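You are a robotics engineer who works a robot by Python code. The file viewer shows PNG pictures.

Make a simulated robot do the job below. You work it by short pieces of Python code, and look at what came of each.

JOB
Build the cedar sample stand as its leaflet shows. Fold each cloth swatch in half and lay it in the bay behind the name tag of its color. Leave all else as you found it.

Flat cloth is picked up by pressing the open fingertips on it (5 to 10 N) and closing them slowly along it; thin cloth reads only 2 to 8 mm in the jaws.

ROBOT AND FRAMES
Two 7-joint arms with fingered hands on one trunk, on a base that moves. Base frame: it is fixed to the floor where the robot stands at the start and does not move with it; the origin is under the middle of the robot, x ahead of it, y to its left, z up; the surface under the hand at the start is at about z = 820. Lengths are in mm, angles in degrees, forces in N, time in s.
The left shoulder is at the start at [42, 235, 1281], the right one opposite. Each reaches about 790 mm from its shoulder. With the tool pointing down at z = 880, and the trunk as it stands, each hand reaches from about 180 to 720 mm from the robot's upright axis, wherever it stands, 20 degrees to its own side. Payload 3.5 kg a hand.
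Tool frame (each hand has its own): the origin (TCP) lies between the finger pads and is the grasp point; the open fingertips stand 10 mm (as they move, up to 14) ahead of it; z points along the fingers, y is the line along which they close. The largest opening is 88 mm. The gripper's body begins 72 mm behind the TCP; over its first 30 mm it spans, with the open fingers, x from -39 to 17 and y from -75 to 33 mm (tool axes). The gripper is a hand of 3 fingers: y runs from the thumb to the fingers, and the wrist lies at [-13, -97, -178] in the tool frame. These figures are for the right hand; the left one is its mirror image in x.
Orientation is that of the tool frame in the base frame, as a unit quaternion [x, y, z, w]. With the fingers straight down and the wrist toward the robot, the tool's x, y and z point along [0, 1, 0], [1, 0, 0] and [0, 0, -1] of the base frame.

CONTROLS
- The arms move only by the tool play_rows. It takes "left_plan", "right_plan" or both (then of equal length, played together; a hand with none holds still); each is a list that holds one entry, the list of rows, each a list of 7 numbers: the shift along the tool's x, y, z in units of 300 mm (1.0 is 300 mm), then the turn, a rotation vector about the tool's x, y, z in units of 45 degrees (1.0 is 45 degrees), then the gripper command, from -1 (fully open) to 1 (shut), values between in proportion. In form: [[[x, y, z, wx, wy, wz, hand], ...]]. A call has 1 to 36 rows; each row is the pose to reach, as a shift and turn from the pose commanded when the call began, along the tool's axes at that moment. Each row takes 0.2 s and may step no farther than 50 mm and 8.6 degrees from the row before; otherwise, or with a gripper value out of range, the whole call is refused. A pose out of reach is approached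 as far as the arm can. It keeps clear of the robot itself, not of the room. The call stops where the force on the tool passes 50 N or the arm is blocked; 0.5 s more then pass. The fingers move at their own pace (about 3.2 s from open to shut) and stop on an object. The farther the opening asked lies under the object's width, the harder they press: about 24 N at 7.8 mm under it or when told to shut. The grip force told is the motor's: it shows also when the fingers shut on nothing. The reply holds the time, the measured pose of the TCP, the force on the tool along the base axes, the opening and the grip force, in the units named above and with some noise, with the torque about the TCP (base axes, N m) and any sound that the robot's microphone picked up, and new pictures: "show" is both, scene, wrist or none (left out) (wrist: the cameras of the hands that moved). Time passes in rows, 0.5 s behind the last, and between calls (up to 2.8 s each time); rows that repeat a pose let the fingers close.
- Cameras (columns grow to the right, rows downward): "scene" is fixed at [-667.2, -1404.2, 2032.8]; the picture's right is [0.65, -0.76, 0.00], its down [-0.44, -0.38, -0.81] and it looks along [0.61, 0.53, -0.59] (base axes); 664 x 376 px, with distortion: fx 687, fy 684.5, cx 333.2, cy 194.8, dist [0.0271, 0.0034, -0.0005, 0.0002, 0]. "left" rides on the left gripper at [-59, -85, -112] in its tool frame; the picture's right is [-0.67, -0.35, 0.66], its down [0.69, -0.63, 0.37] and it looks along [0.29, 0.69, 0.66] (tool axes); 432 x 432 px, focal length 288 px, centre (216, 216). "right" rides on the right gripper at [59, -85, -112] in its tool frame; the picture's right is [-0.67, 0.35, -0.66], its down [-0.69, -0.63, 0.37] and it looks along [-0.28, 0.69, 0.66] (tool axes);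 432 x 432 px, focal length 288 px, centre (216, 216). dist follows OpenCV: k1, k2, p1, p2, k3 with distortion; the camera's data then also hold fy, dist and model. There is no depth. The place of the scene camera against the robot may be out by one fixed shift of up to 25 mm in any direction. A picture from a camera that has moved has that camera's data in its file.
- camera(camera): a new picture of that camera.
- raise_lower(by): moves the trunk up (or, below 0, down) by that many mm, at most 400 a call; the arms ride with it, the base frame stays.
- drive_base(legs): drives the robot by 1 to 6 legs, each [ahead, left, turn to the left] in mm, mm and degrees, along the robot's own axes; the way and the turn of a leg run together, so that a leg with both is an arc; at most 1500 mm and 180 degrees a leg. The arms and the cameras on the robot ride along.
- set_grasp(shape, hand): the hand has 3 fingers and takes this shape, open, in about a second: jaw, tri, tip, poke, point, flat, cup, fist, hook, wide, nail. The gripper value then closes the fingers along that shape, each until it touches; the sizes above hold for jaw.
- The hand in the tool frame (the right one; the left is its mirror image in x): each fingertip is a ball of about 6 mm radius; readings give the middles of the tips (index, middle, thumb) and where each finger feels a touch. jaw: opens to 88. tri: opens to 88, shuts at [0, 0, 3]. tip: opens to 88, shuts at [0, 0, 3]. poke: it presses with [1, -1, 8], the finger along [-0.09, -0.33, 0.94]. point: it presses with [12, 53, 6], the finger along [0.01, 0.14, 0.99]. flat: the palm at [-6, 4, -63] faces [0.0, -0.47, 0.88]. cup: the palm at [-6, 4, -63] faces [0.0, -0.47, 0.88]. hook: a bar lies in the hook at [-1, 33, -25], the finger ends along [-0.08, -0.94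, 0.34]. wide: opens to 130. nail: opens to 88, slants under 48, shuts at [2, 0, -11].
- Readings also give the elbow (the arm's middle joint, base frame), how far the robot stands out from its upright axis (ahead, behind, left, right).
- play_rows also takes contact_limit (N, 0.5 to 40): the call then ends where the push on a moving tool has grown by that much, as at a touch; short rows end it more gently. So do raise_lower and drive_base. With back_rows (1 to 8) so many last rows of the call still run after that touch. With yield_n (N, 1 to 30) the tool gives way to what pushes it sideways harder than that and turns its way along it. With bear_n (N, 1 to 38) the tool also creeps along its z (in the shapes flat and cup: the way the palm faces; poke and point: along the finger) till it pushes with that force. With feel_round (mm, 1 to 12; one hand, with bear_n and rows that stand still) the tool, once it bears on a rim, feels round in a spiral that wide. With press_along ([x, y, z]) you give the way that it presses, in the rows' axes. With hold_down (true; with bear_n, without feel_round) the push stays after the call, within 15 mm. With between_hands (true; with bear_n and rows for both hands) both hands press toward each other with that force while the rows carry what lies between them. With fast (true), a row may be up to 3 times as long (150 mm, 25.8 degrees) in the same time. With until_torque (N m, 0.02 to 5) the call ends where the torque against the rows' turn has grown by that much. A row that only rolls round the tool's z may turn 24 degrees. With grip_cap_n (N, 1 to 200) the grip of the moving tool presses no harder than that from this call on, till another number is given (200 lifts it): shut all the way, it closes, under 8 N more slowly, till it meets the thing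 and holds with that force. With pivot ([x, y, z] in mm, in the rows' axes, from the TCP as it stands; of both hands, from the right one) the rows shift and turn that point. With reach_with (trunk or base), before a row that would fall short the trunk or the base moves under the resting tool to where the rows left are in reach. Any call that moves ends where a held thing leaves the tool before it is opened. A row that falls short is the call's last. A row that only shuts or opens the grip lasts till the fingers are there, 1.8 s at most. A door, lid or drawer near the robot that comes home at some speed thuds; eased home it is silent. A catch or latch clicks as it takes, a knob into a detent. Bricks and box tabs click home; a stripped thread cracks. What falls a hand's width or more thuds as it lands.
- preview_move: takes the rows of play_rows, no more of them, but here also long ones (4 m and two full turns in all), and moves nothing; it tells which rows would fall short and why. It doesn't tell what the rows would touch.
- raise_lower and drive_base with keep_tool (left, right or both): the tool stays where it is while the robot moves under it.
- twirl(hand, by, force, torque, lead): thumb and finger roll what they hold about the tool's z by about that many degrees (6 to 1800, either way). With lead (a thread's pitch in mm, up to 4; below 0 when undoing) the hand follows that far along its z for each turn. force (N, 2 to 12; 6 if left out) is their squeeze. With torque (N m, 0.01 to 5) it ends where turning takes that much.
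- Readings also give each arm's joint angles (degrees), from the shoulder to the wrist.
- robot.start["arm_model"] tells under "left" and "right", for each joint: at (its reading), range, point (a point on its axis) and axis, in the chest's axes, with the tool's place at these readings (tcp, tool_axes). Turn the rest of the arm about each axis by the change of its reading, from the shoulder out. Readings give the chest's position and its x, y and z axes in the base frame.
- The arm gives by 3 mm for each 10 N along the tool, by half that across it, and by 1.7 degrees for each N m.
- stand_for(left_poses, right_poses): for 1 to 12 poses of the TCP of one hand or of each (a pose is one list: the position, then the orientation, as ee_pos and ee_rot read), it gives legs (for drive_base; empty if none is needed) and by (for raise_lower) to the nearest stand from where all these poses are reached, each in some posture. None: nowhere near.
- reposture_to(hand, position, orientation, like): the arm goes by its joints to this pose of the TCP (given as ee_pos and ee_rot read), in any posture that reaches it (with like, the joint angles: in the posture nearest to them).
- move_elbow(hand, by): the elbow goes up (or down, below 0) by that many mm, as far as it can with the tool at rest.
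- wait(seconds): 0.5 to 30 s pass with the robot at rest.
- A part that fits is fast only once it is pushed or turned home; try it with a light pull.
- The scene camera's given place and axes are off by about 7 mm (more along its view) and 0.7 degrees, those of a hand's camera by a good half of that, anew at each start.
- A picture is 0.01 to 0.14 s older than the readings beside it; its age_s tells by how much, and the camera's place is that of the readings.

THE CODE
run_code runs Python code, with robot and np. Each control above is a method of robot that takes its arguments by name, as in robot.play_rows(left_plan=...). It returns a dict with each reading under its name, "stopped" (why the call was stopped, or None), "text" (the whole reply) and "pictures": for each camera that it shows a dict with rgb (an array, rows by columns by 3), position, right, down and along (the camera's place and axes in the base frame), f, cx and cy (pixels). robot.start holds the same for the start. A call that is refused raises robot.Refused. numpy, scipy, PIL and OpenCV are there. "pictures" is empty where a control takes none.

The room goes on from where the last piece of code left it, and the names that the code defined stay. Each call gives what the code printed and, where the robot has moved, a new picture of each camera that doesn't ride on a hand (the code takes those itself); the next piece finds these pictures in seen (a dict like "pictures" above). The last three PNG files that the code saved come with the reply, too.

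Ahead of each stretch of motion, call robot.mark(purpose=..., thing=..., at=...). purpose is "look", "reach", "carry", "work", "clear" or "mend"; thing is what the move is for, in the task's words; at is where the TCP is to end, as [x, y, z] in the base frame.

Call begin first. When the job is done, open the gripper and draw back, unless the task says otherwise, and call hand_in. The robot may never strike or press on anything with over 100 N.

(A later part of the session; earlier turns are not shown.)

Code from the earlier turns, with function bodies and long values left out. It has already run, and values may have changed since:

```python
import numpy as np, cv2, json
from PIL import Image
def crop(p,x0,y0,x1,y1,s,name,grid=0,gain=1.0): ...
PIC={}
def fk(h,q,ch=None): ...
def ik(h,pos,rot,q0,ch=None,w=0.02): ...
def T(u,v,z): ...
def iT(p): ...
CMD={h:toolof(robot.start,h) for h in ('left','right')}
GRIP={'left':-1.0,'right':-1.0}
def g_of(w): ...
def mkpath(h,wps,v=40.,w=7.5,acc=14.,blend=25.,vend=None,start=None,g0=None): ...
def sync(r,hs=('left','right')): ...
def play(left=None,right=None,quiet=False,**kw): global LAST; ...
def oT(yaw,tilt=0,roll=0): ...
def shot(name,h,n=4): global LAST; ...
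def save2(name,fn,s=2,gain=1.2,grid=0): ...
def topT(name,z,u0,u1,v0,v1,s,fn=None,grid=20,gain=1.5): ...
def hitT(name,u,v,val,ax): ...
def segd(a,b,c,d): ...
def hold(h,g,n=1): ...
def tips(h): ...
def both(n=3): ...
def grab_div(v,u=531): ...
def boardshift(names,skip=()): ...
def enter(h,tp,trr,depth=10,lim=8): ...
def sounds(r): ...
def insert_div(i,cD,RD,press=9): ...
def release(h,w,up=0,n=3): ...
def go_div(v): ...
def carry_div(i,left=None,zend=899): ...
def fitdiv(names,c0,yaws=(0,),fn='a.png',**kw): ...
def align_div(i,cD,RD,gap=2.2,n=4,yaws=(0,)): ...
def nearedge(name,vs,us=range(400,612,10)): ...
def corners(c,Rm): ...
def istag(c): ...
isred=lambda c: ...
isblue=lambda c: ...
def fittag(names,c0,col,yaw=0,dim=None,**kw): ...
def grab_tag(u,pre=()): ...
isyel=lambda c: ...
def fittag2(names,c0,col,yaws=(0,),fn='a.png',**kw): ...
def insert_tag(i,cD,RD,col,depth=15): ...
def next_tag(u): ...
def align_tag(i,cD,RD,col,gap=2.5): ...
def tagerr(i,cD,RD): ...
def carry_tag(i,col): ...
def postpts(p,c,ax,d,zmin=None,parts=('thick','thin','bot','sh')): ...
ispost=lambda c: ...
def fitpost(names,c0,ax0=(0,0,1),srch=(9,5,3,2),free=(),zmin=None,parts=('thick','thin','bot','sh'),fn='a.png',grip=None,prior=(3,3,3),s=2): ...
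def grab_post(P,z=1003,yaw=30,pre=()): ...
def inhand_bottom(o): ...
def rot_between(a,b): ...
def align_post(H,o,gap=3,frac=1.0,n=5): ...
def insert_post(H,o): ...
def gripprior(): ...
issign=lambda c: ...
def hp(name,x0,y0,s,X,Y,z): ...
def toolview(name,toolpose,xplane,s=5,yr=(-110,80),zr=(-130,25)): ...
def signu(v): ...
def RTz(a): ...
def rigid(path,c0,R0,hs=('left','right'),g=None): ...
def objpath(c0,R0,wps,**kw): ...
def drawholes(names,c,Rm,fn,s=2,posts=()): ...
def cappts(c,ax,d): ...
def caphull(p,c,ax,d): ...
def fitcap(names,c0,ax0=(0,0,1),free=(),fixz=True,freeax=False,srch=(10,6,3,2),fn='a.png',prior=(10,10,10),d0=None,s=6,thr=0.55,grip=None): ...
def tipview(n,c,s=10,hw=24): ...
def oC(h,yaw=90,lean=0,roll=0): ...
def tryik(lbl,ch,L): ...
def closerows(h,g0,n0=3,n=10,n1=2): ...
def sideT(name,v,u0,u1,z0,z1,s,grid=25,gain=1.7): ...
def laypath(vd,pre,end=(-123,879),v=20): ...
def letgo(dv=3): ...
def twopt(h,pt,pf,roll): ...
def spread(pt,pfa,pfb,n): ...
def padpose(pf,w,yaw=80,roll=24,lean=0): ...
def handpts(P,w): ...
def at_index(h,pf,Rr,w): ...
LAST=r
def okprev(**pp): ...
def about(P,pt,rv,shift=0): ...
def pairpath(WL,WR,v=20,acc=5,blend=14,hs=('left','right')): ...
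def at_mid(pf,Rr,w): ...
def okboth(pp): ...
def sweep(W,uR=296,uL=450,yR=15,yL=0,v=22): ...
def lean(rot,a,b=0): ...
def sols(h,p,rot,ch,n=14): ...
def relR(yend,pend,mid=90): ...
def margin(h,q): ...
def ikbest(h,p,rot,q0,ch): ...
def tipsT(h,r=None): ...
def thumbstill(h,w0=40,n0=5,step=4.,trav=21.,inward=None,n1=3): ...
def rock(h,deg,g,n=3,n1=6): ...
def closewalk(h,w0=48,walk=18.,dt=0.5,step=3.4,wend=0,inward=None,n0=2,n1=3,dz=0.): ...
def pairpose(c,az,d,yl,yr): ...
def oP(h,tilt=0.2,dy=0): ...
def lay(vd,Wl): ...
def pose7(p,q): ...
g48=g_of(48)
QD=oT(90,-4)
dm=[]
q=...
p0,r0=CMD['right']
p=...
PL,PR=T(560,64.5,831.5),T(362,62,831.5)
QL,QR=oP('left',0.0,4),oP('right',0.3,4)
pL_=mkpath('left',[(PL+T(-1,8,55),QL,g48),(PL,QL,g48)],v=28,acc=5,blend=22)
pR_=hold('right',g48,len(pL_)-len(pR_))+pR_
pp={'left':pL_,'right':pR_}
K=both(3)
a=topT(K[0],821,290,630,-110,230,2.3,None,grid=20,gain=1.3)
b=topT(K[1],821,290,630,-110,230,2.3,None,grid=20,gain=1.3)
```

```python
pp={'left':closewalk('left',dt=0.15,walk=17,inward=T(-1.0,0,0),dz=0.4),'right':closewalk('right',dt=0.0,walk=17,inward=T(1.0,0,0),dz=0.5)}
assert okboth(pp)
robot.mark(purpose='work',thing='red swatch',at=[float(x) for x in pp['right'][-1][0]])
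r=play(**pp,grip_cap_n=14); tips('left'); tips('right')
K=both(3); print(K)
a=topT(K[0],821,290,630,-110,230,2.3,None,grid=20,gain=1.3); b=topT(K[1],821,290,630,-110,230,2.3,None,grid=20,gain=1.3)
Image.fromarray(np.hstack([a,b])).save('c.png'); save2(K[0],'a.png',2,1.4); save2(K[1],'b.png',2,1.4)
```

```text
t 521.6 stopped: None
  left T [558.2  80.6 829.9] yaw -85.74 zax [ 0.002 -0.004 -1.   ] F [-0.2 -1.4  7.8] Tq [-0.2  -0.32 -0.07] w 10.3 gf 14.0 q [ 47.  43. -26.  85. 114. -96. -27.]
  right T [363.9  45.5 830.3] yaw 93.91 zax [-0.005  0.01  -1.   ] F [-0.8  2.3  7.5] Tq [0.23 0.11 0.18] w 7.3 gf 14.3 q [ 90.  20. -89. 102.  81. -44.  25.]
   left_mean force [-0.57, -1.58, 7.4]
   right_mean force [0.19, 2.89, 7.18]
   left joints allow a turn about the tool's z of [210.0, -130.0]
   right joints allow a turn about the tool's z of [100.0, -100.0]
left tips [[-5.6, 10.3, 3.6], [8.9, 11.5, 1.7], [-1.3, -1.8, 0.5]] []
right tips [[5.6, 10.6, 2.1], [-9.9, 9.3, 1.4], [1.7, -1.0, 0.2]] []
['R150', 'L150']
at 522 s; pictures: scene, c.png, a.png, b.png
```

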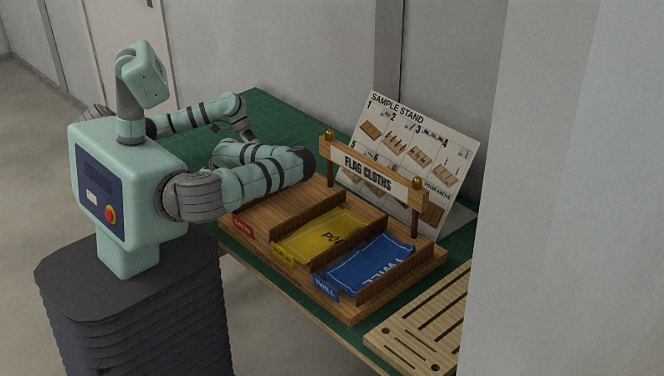

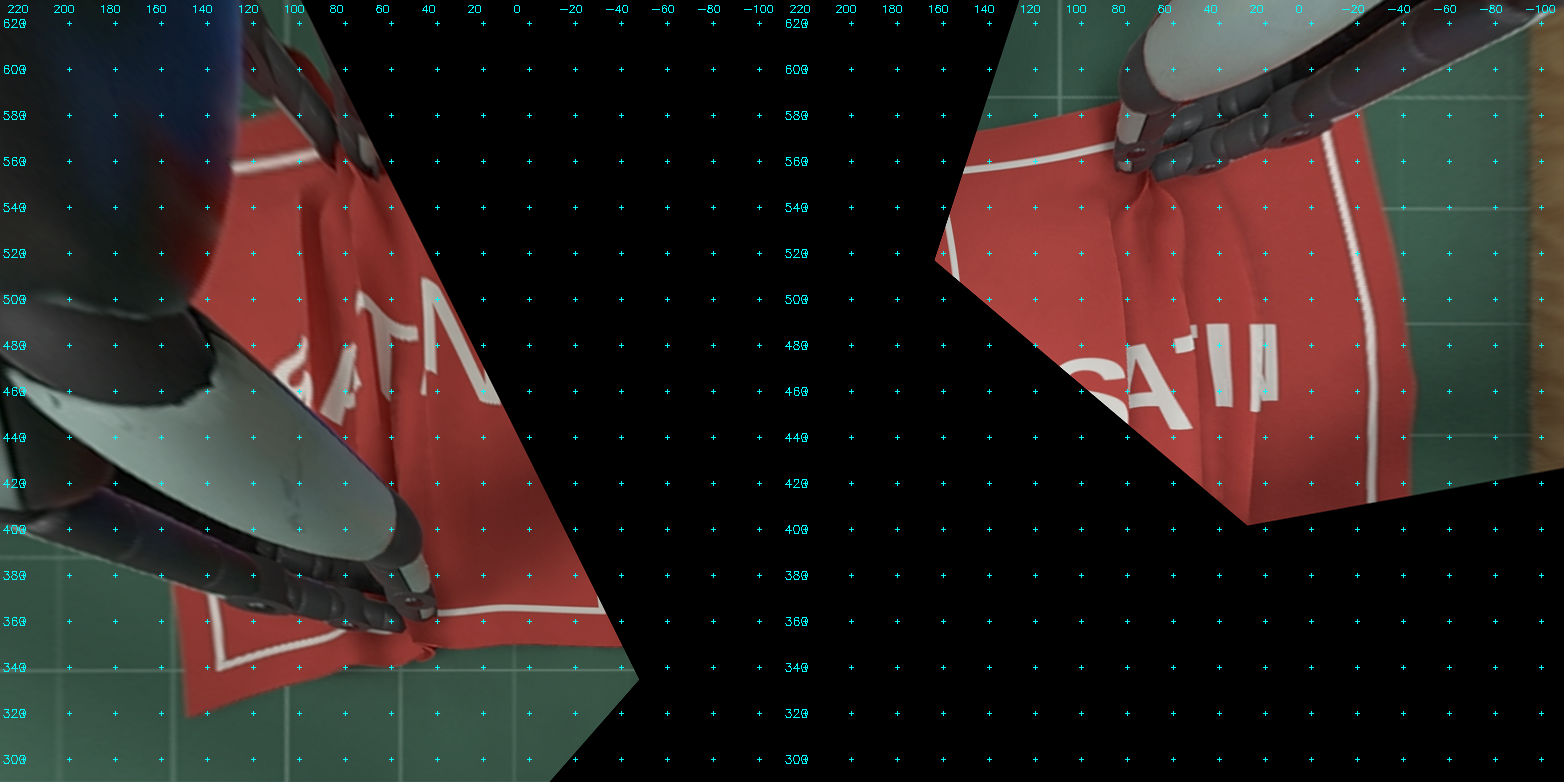

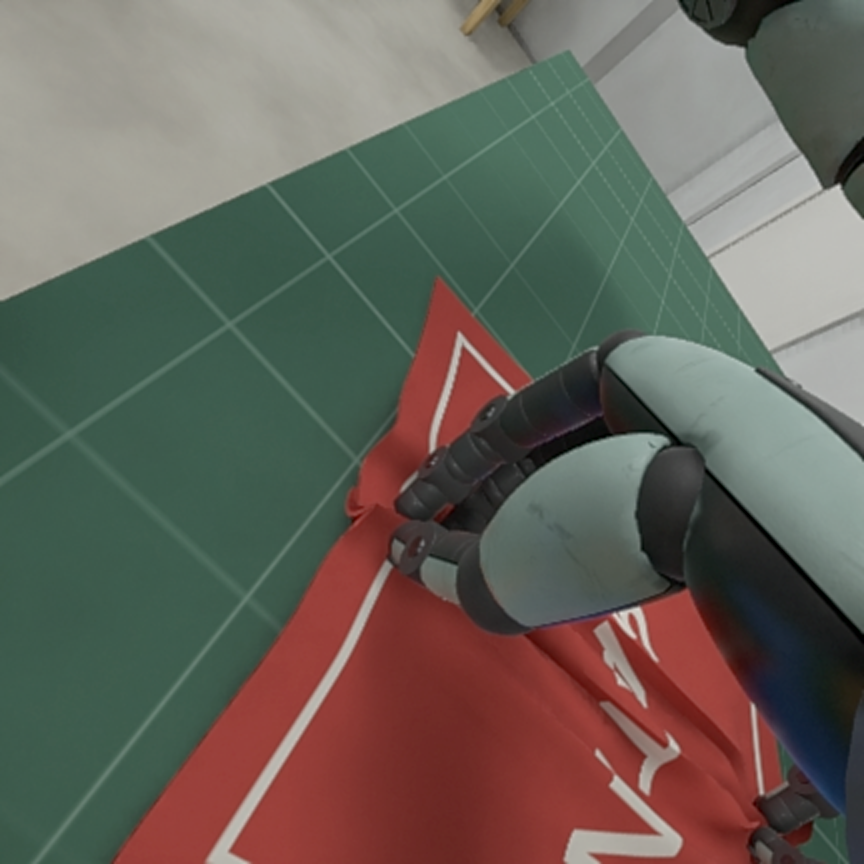

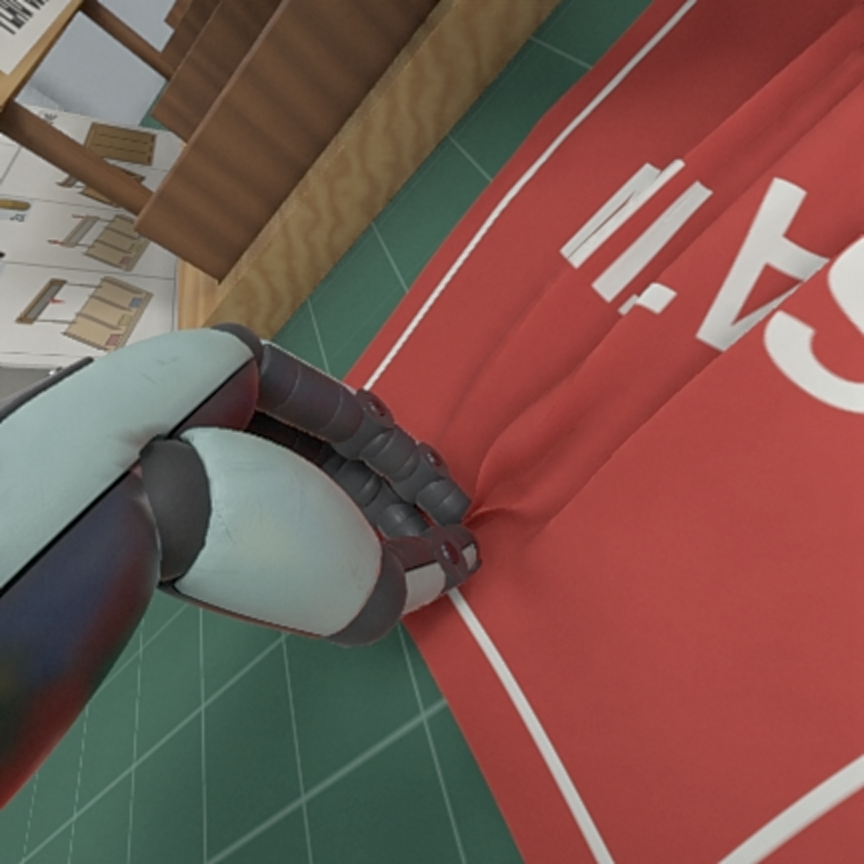

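```python
sync(LAST); pR,rR=CMD['right']; pL,rL=CMD['left']
c0=(iT(pR)+iT(pL))/2; d_=iT(pL)-iT(pR); az0=np.degrees(np.arctan2(d_[1],d_[0])); print(c0,az0,np.linalg.norm(d_))
Wp=[pairpose([c0[0],c0[1],845],az0-0.5,196,-86,94),pairpose([c0[0],c0[1],888],6,194,-87,93)]
pp=pairpath([w[0] for w in Wp],[w[1] for w in Wp],v=10,acc=2,blend=6); print(len(pp['left']))
assert okboth(pp)
robot.mark(purpose='work',thing='red swatch',at=[float(x) for x in pp['right'][-1][0]])
r=play(**pp); tips('left'); tips('right')
K=both(3); print(K)
save2(K[0],'a.png',2,1.4); save2(K[1],'b.png',2,1.4)
```

```text
[461.   63.  830.1] 10.245353845330476 197.4785557978384
10
t 524.1 stopped: None
  left T [557.1  74.2 884.6] yaw -87.12 zax [-0.006  0.004 -1.   ] F [-0.9  1.3 -0.4] Tq [-0.15 -0.1  -0.05] w 7.8 gf 14.4 q [  53.   47.  -28.   89.  121. -101.  -20.]
  right T [365.   52.5 884.3] yaw 93.45 zax [ 0.006 -0.005 -1.   ] F [-2.4 -0.7  0.1] Tq [-0.02 -0.18 -0.22] w 6.2 gf 14.1 q [ 97.  21. -86. 104.  88. -48.  28.]
   left joints allow a turn about the tool's z of [70.0, -130.0]
   right joints allow a turn about the tool's z of [90.0, -100.0]
left tips [[-5.6, 10.3, 3.6], [9.0, 10.0, 0.6], [-1.3, -1.8, 0.5]] []
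right tips [[5.3, 8.9, 2.7], [-9.5, 6.9, 2.1], [1.7, -1.0, 0.2]] []
['R151', 'L151']
at 524 s; pictures: scene, a.png, b.png
```

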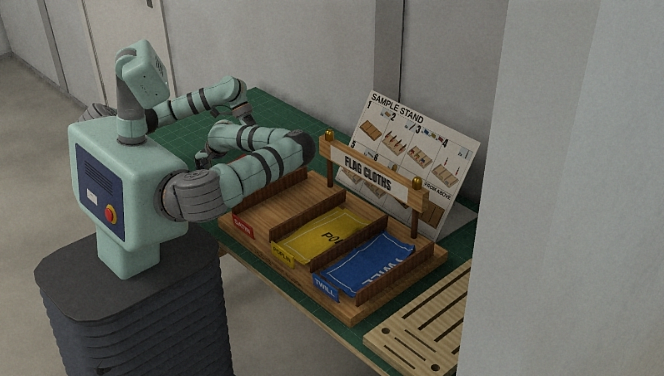

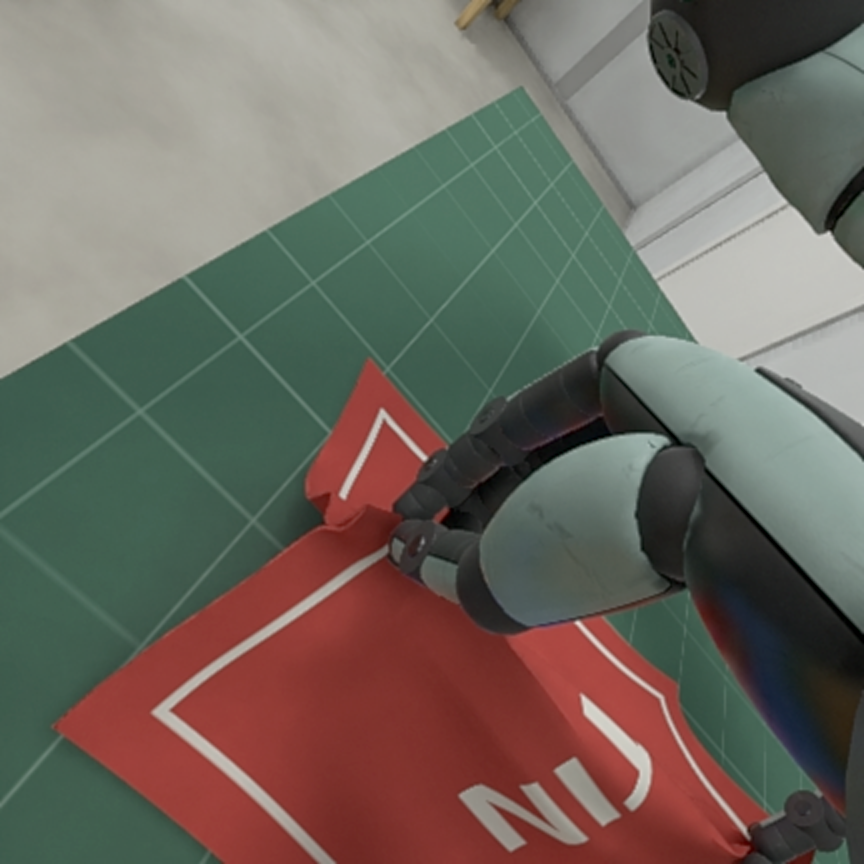

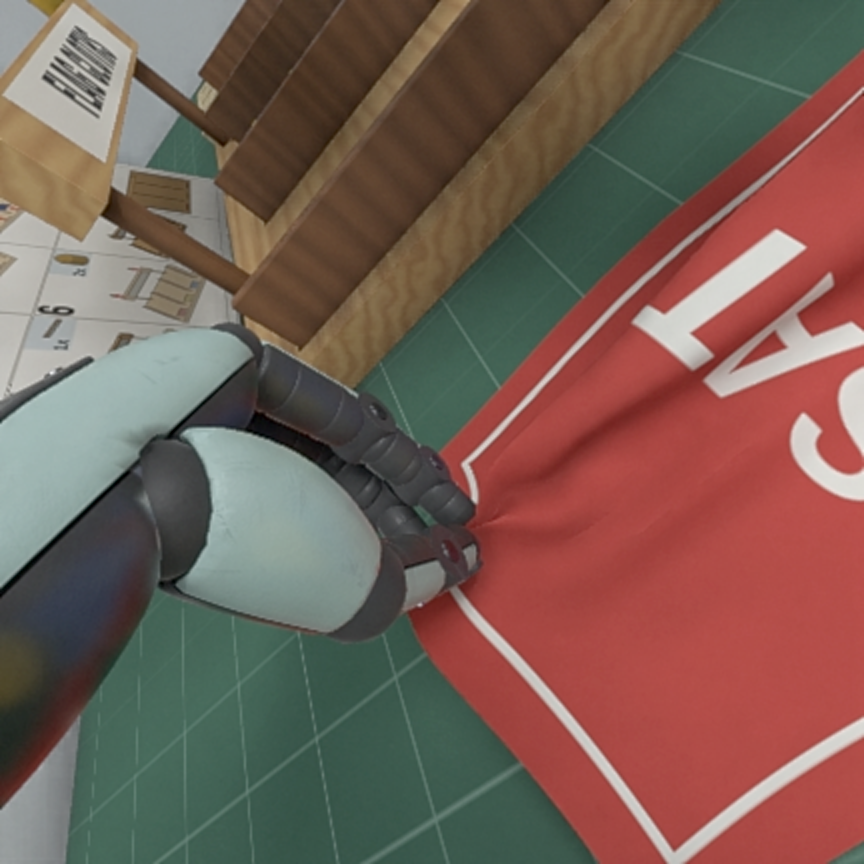

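```python
Wp=[pairpose([461,62,955],2,194,-89,91),pairpose([461,20,985],0,194,-90,90),pairpose([461,-55,985],0,194,-90,90)]
pp=pairpath([w[0] for w in Wp],[w[1] for w in Wp],v=16,acc=3,blend=22); print(len(pp['left']))
assert okboth(pp)
robot.mark(purpose='carry',thing='red swatch',at=[float(x) for x in pp['right'][-1][0]])
r=play(**pp); tips('left'); tips('right')
K=both(1); print(K); shot('S30','scene',2)
save2(K[0],'a.png',2,1.4); save2(K[1],'b.png',2,1.4); crop(PIC['S30'],170,80,370,250,5,'c.png',0,1.4)
```

```text
17
t 528.6 stopped: None
  left T [556.4 -54.  981.6] yaw -90.21 zax [ 0.  0. -1.] F [ 0.4  2.8 -0.2] Tq [-0.29  0.08 -0.22] w 7.8 gf 13.9 q [  72.   38.  -36.   88.  122. -102.   -3.]
  right T [364.9 -54.8 982.2] yaw 90.36 zax [ 0.002 -0.008 -1.   ] F [-1.6 -2.3  1.3] Tq [ 0.03 -0.03 -0.12] w 6.2 gf 14.0 q [103.  46. -79. 125. 103. -54.  28.]
   left joints allow a turn about the tool's z of [50.0, -170.0]
   right joints allow a turn about the tool's z of [120.0, -80.0]
left tips [[-5.6, 10.3, 3.6], [9.0, 10.0, 0.6], [-1.5, -2.2, 0.0]] []
right tips [[5.3, 8.9, 2.7], [-9.5, 6.9, 2.1], [1.7, -1.0, 0.2]] []
['R152', 'L152']
at 529 s; pictures: scene, a.png, b.png, c.png
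```

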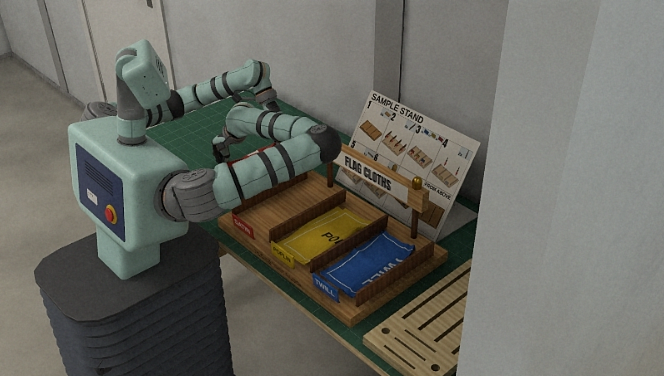

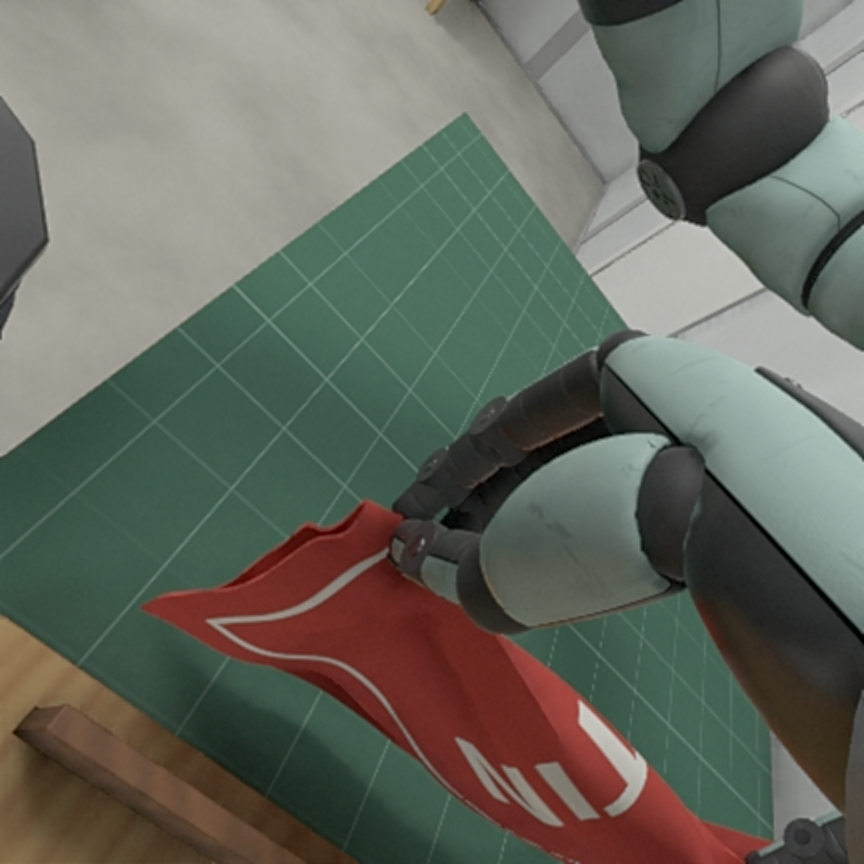

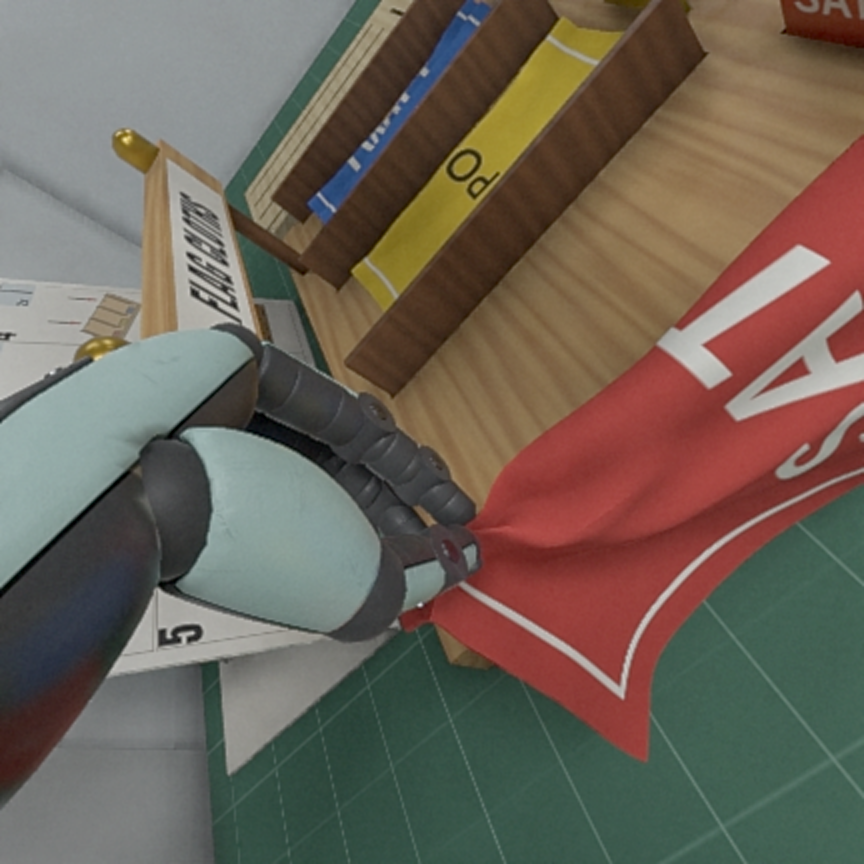

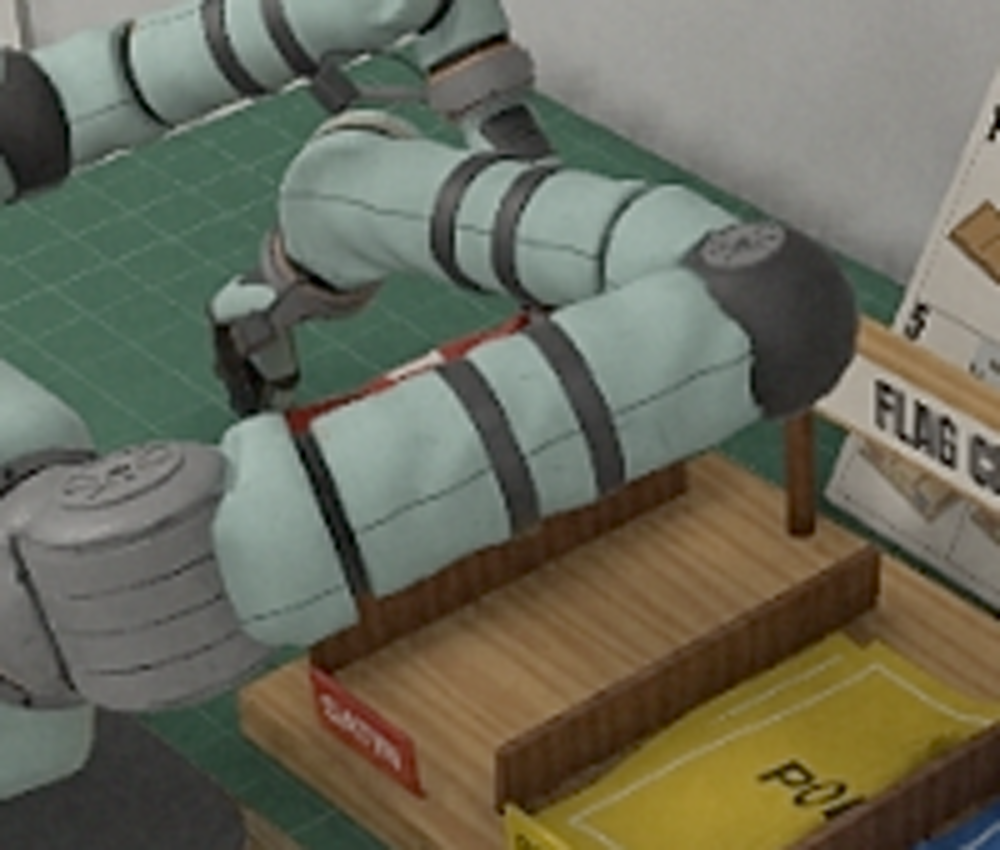

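```python
sync(LAST); UH={'left':558.,'right':365.}
pp=lay(-123,[(40,973),(0,955),(-40,925),(-81,896),(-122,875)]); print(len(pp['left']))
assert okboth(pp)
robot.mark(purpose='carry',thing='red swatch',at=[float(x) for x in pp['right'][-1][0]])
r=play(**pp)
K=both(3); print(K)
a=topT(K[0],854,300,640,-304,-94,2.6,None,grid=20,gain=1.4); b=topT(K[1],854,300,640,-304,-94,2.6,None,grid=20,gain=1.4)
Image.fromarray(np.hstack([a,b])).save('c.png'); save2(K[0],'a.png',2,1.4); save2(K[1],'b.png',2,1.4)
```

```text
15
t 533.3 stopped: None
  left T [ 558.7 -244.9  874.3] yaw -90.21 zax [-0.     0.002 -1.   ] F [-0.7  3.5 -0.1] Tq [-0.21 -0.13 -0.05] w 7.8 gf 14.3 q [ 76.   7. -44.  60.  97. -84. -13.]
  right T [ 364.6 -245.6  874.3] yaw 89.90 zax [-0.     0.006 -1.   ] F [-1.2  0.3 -0.4] Tq [ 0.21  0.09 -0.01] w 6.2 gf 13.7 q [ 75.  79. -82. 136. 102. -43. -11.]
   left joints allow a turn about the tool's z of [30.0, -120.0]
   right joints allow a turn about the tool's z of [20.0, -230.0]
['R153', 'L153']
at 534 s; pictures: scene, c.png, a.png, b.png
```

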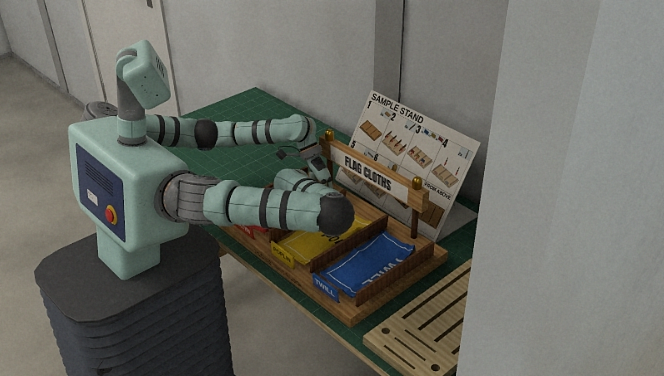

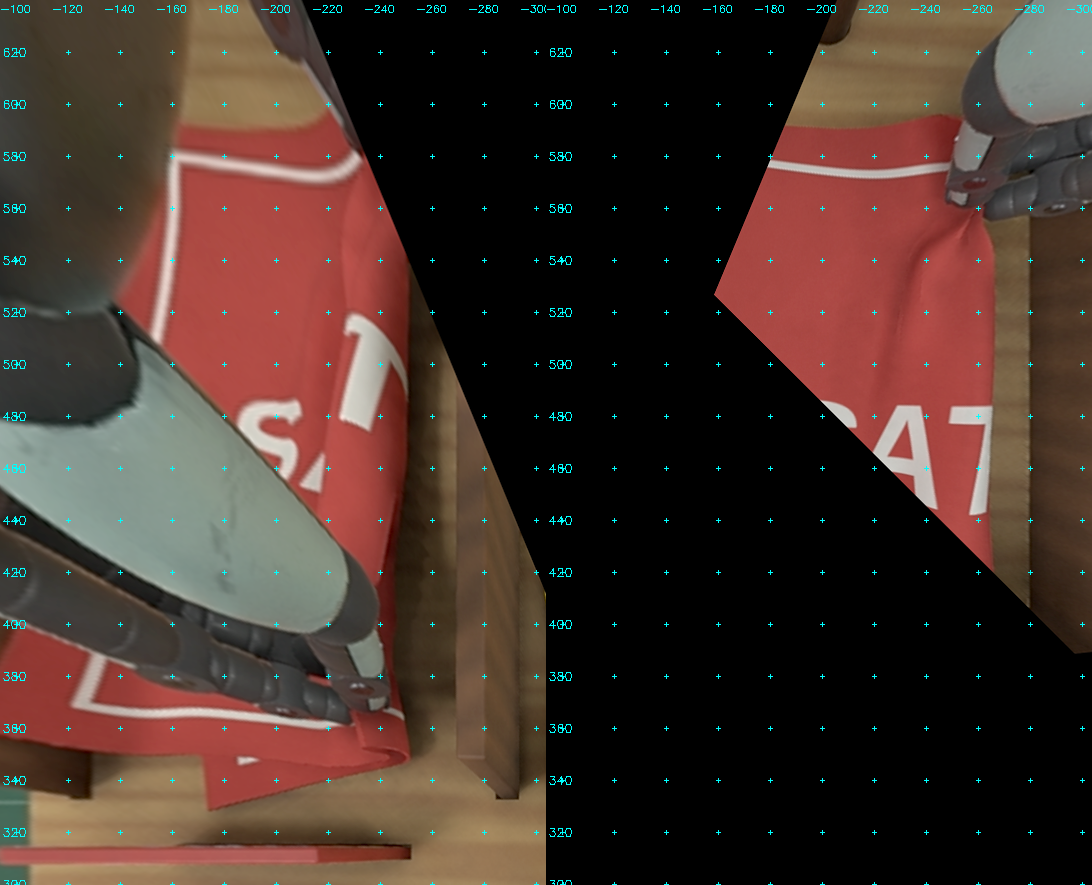

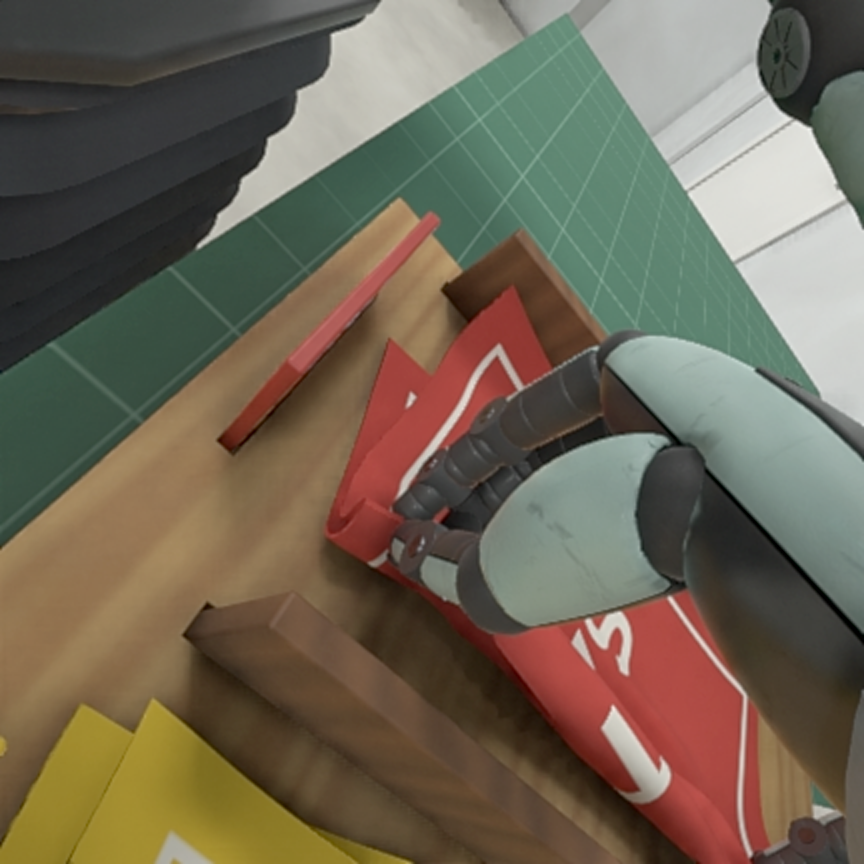

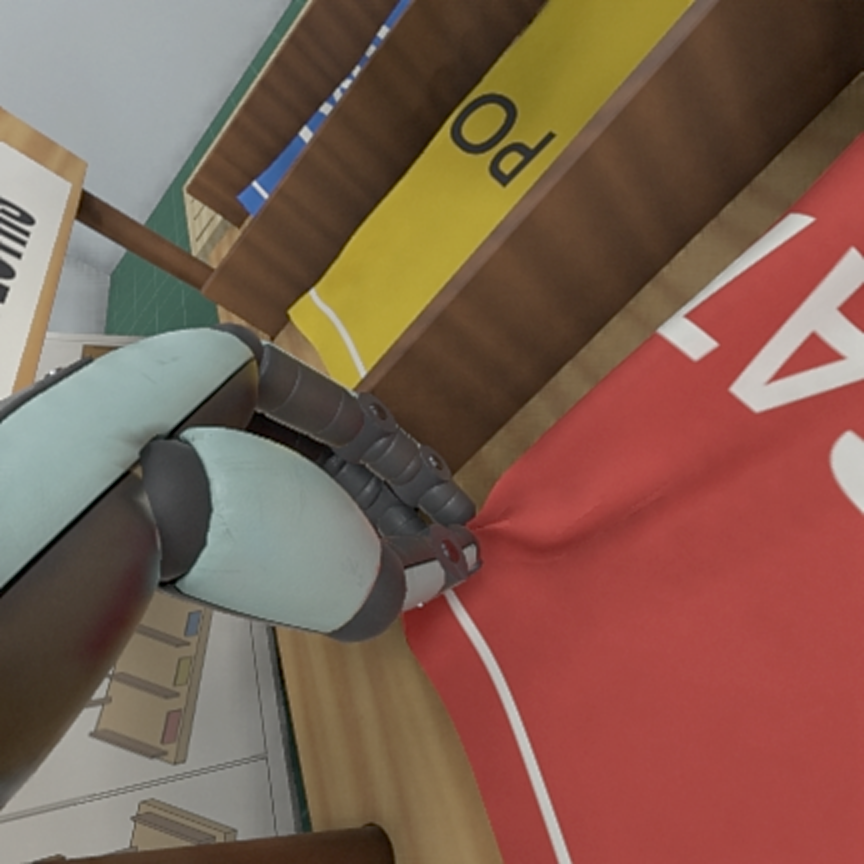

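```python
print('bottom corner',hitT(K[0],390/2,340/2,853,2),'top corner on divider face',hitT(K[0],515/2,288/2,-123.5,1))
def lay2(Wl,v=20):
    return pairpath([(T(UH['left'],a,z),oC('left')) for a,z in Wl],[(T(UH['right'],a,z),oC('right')) for a,z in Wl],v=v,acc=5,blend=16)
for ve in (150,130,110):
    pp=lay2([(-215,950),(-195,1010),(-160,1000),(-119,972),(-70,927),(-20,887),(45,856),(ve,843)],v=21); print(ve,len(pp['left']),okboth(pp))
```

```text
bottom corner [ 329.7 -173.4  853. ] top corner on divider face [ 352.  -123.5  877.9]
150 29 True
130 28 True
110 28 True
at 534 s; pictures: scene
```

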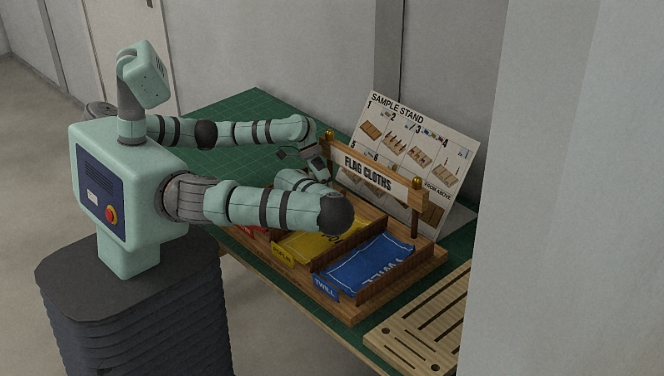

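```python
pp=lay2([(-218,950),(-200,1012),(-160,1004),(-119,972),(-70,927),(-20,887),(50,856),(145,843)],v=19); print(len(pp['left']))
assert okboth(pp)
robot.mark(purpose='mend',thing='red swatch',at=[float(x) for x in pp['right'][-1][0]])
r=play(**pp)
K=both(3); print(K); shot('S31','scene',4)
a=topT(K[0],822,290,630,-70,200,2.4,None,grid=20,gain=1.4); b=topT(K[1],822,290,630,-70,200,2.4,None,grid=20,gain=1.4); c=topT('S31',822,290,630,-70,200,2.4,None,grid=20,gain=1.4)
Image.fromarray(np.hstack([a,b,c])).save('c.png'); save2(K[0],'a.png',2,1.4); save2(K[1],'b.png',2,1.4)
```

```text
32
t 541.2 stopped: None
  left T [558.3 145.3 843.3] yaw -90.21 zax [ 0.  0. -1.] F [-0.3  2.2 -0.6] Tq [-0.09 -0.12 -0.11] w 7.8 gf 13.6 q [  47.   49.  -24.   80.  124. -104.  -34.]
  right T [365.1 145.  844.1] yaw 89.90 zax [-0.     0.006 -1.   ] F [-2.3 -3.2  1.3] Tq [ 0.27 -0.13 -0.14] w 5.9 gf 14.4 q [ 95.   2. -86.  82.  86. -48.  27.]
   left joints allow a turn about the tool's z of [200.0, -130.0]
   right joints allow a turn about the tool's z of [60.0, -50.0]
['R154', 'L154']
at 541 s; pictures: scene, c.png, a.png, b.png
```

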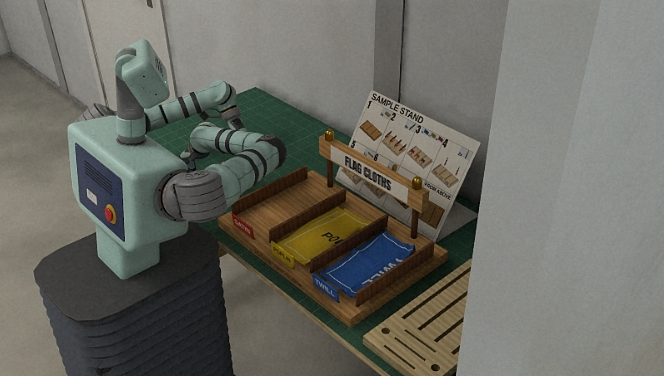

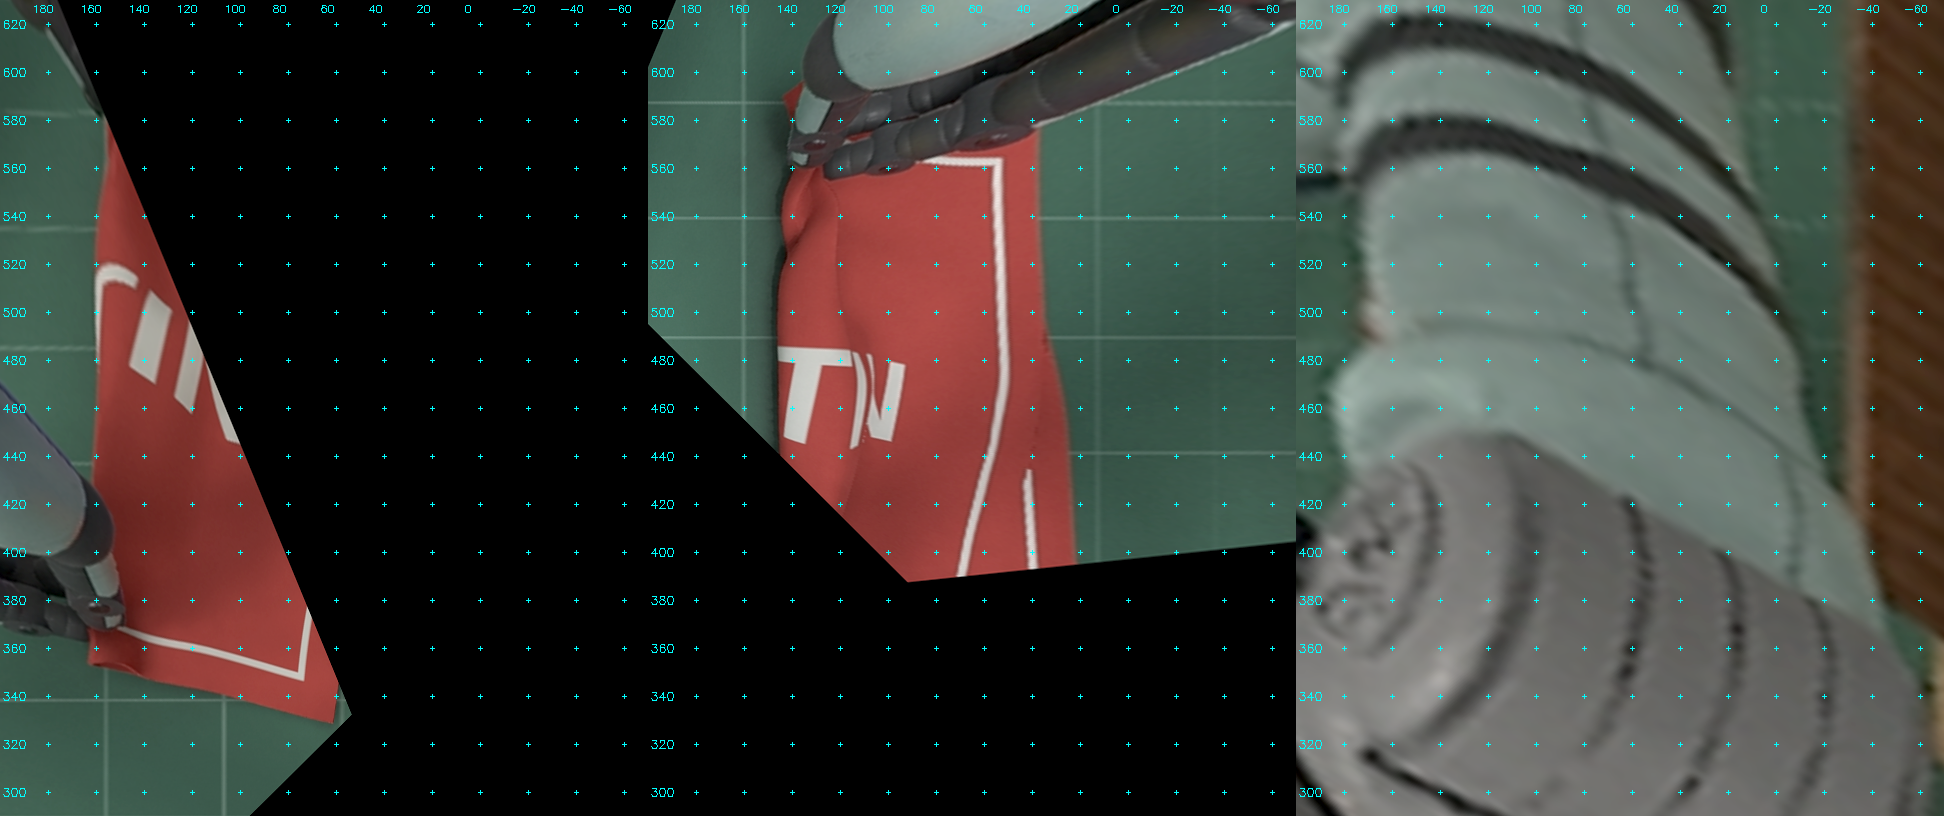

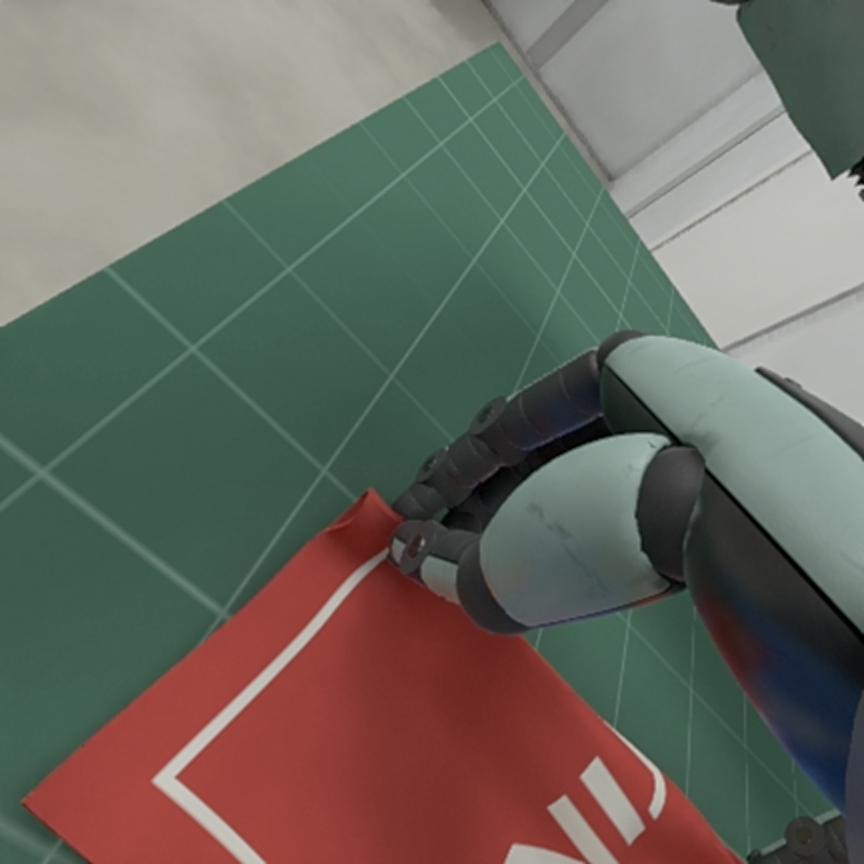

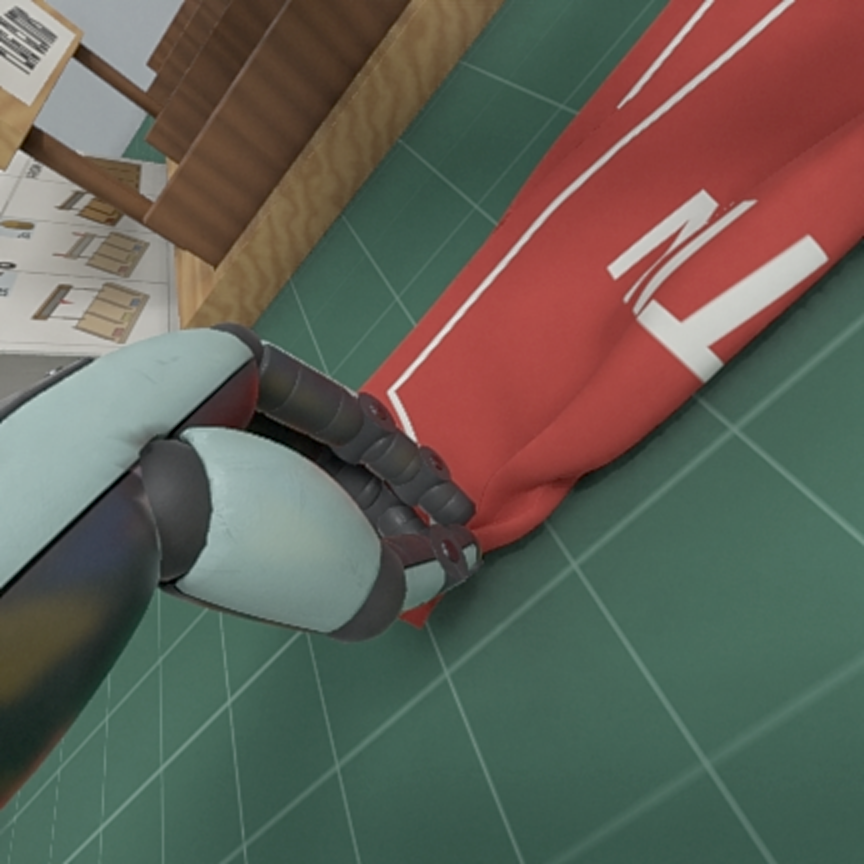

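```python
p0,r0=CMD['right']; g22=g_of(22); QD=lean(oT(90,-7),0,-8)
print(iT(QD.apply([0,0,1])), [np.round(iT(QD.apply(x)),1) for x in ([5,17,3],[-9.5,17,3],[0,-17,3])])
p=[(p0+T(0,1,-2),r0,g_of(14)),(p0+T(0,3,-2),r0,g_of(19)),(p0+T(0,4,1),r0,g22),(p0+T(0,5,7),r0,g22),(p0+T(-1,5,16),r0,g22),(p0+T(-4,3,27),r0,g22)]
p+=mkpath('right',[(T(345,110,878),oT(90,-3),g22),(T(327,52,858),QD,g22)],v=18,acc=6,start=p[-1][:2],g0=g22,blend=14)
assert okprev(right=p)
robot.mark(purpose='mend',thing='red swatch',at=[float(x) for x in p[-1][0]])
r=play(right=p); tips('right')
K=both(3); print(K)
a=topT(K[0],821.5,290,470,-10,190,4,None,grid=10,gain=1.5); b=topT(K[1],822,290,630,-70,200,2.4,None,grid=20,gain=1.4)
Image.fromarray(a).save('c.png'); save2(K[0],'a.png',2,1.4); Image.fromarray(b).save('b.png')
```

```text
[-0.1 -0.1 -1. ] [array([-5.7, 16.5, -4.3]), array([ 8.7, 16.5, -6.3]), array([ -0.1, -17.2,  -0.9])]
t 544.5 stopped: None
  right T [326.4  51.7 858.6] yaw 90.82 zax [-0.139 -0.119 -0.983] F [-0.8 -0.8  0.6] Tq [-0.05  0.02  0.17] w 20.8 gf 0.0 q [ 96.  16. -87. 102.  94. -54.  34.]
   right joints allow a turn about the tool's z of [70.0, -90.0]
right tips [[4.4, 16.9, 3.2], [-8.6, 18.0, 2.6], [0.9, -18.6, 2.8]] []
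['R155', 'L155']
at 544 s; pictures: scene, c.png, a.png, b.png
```

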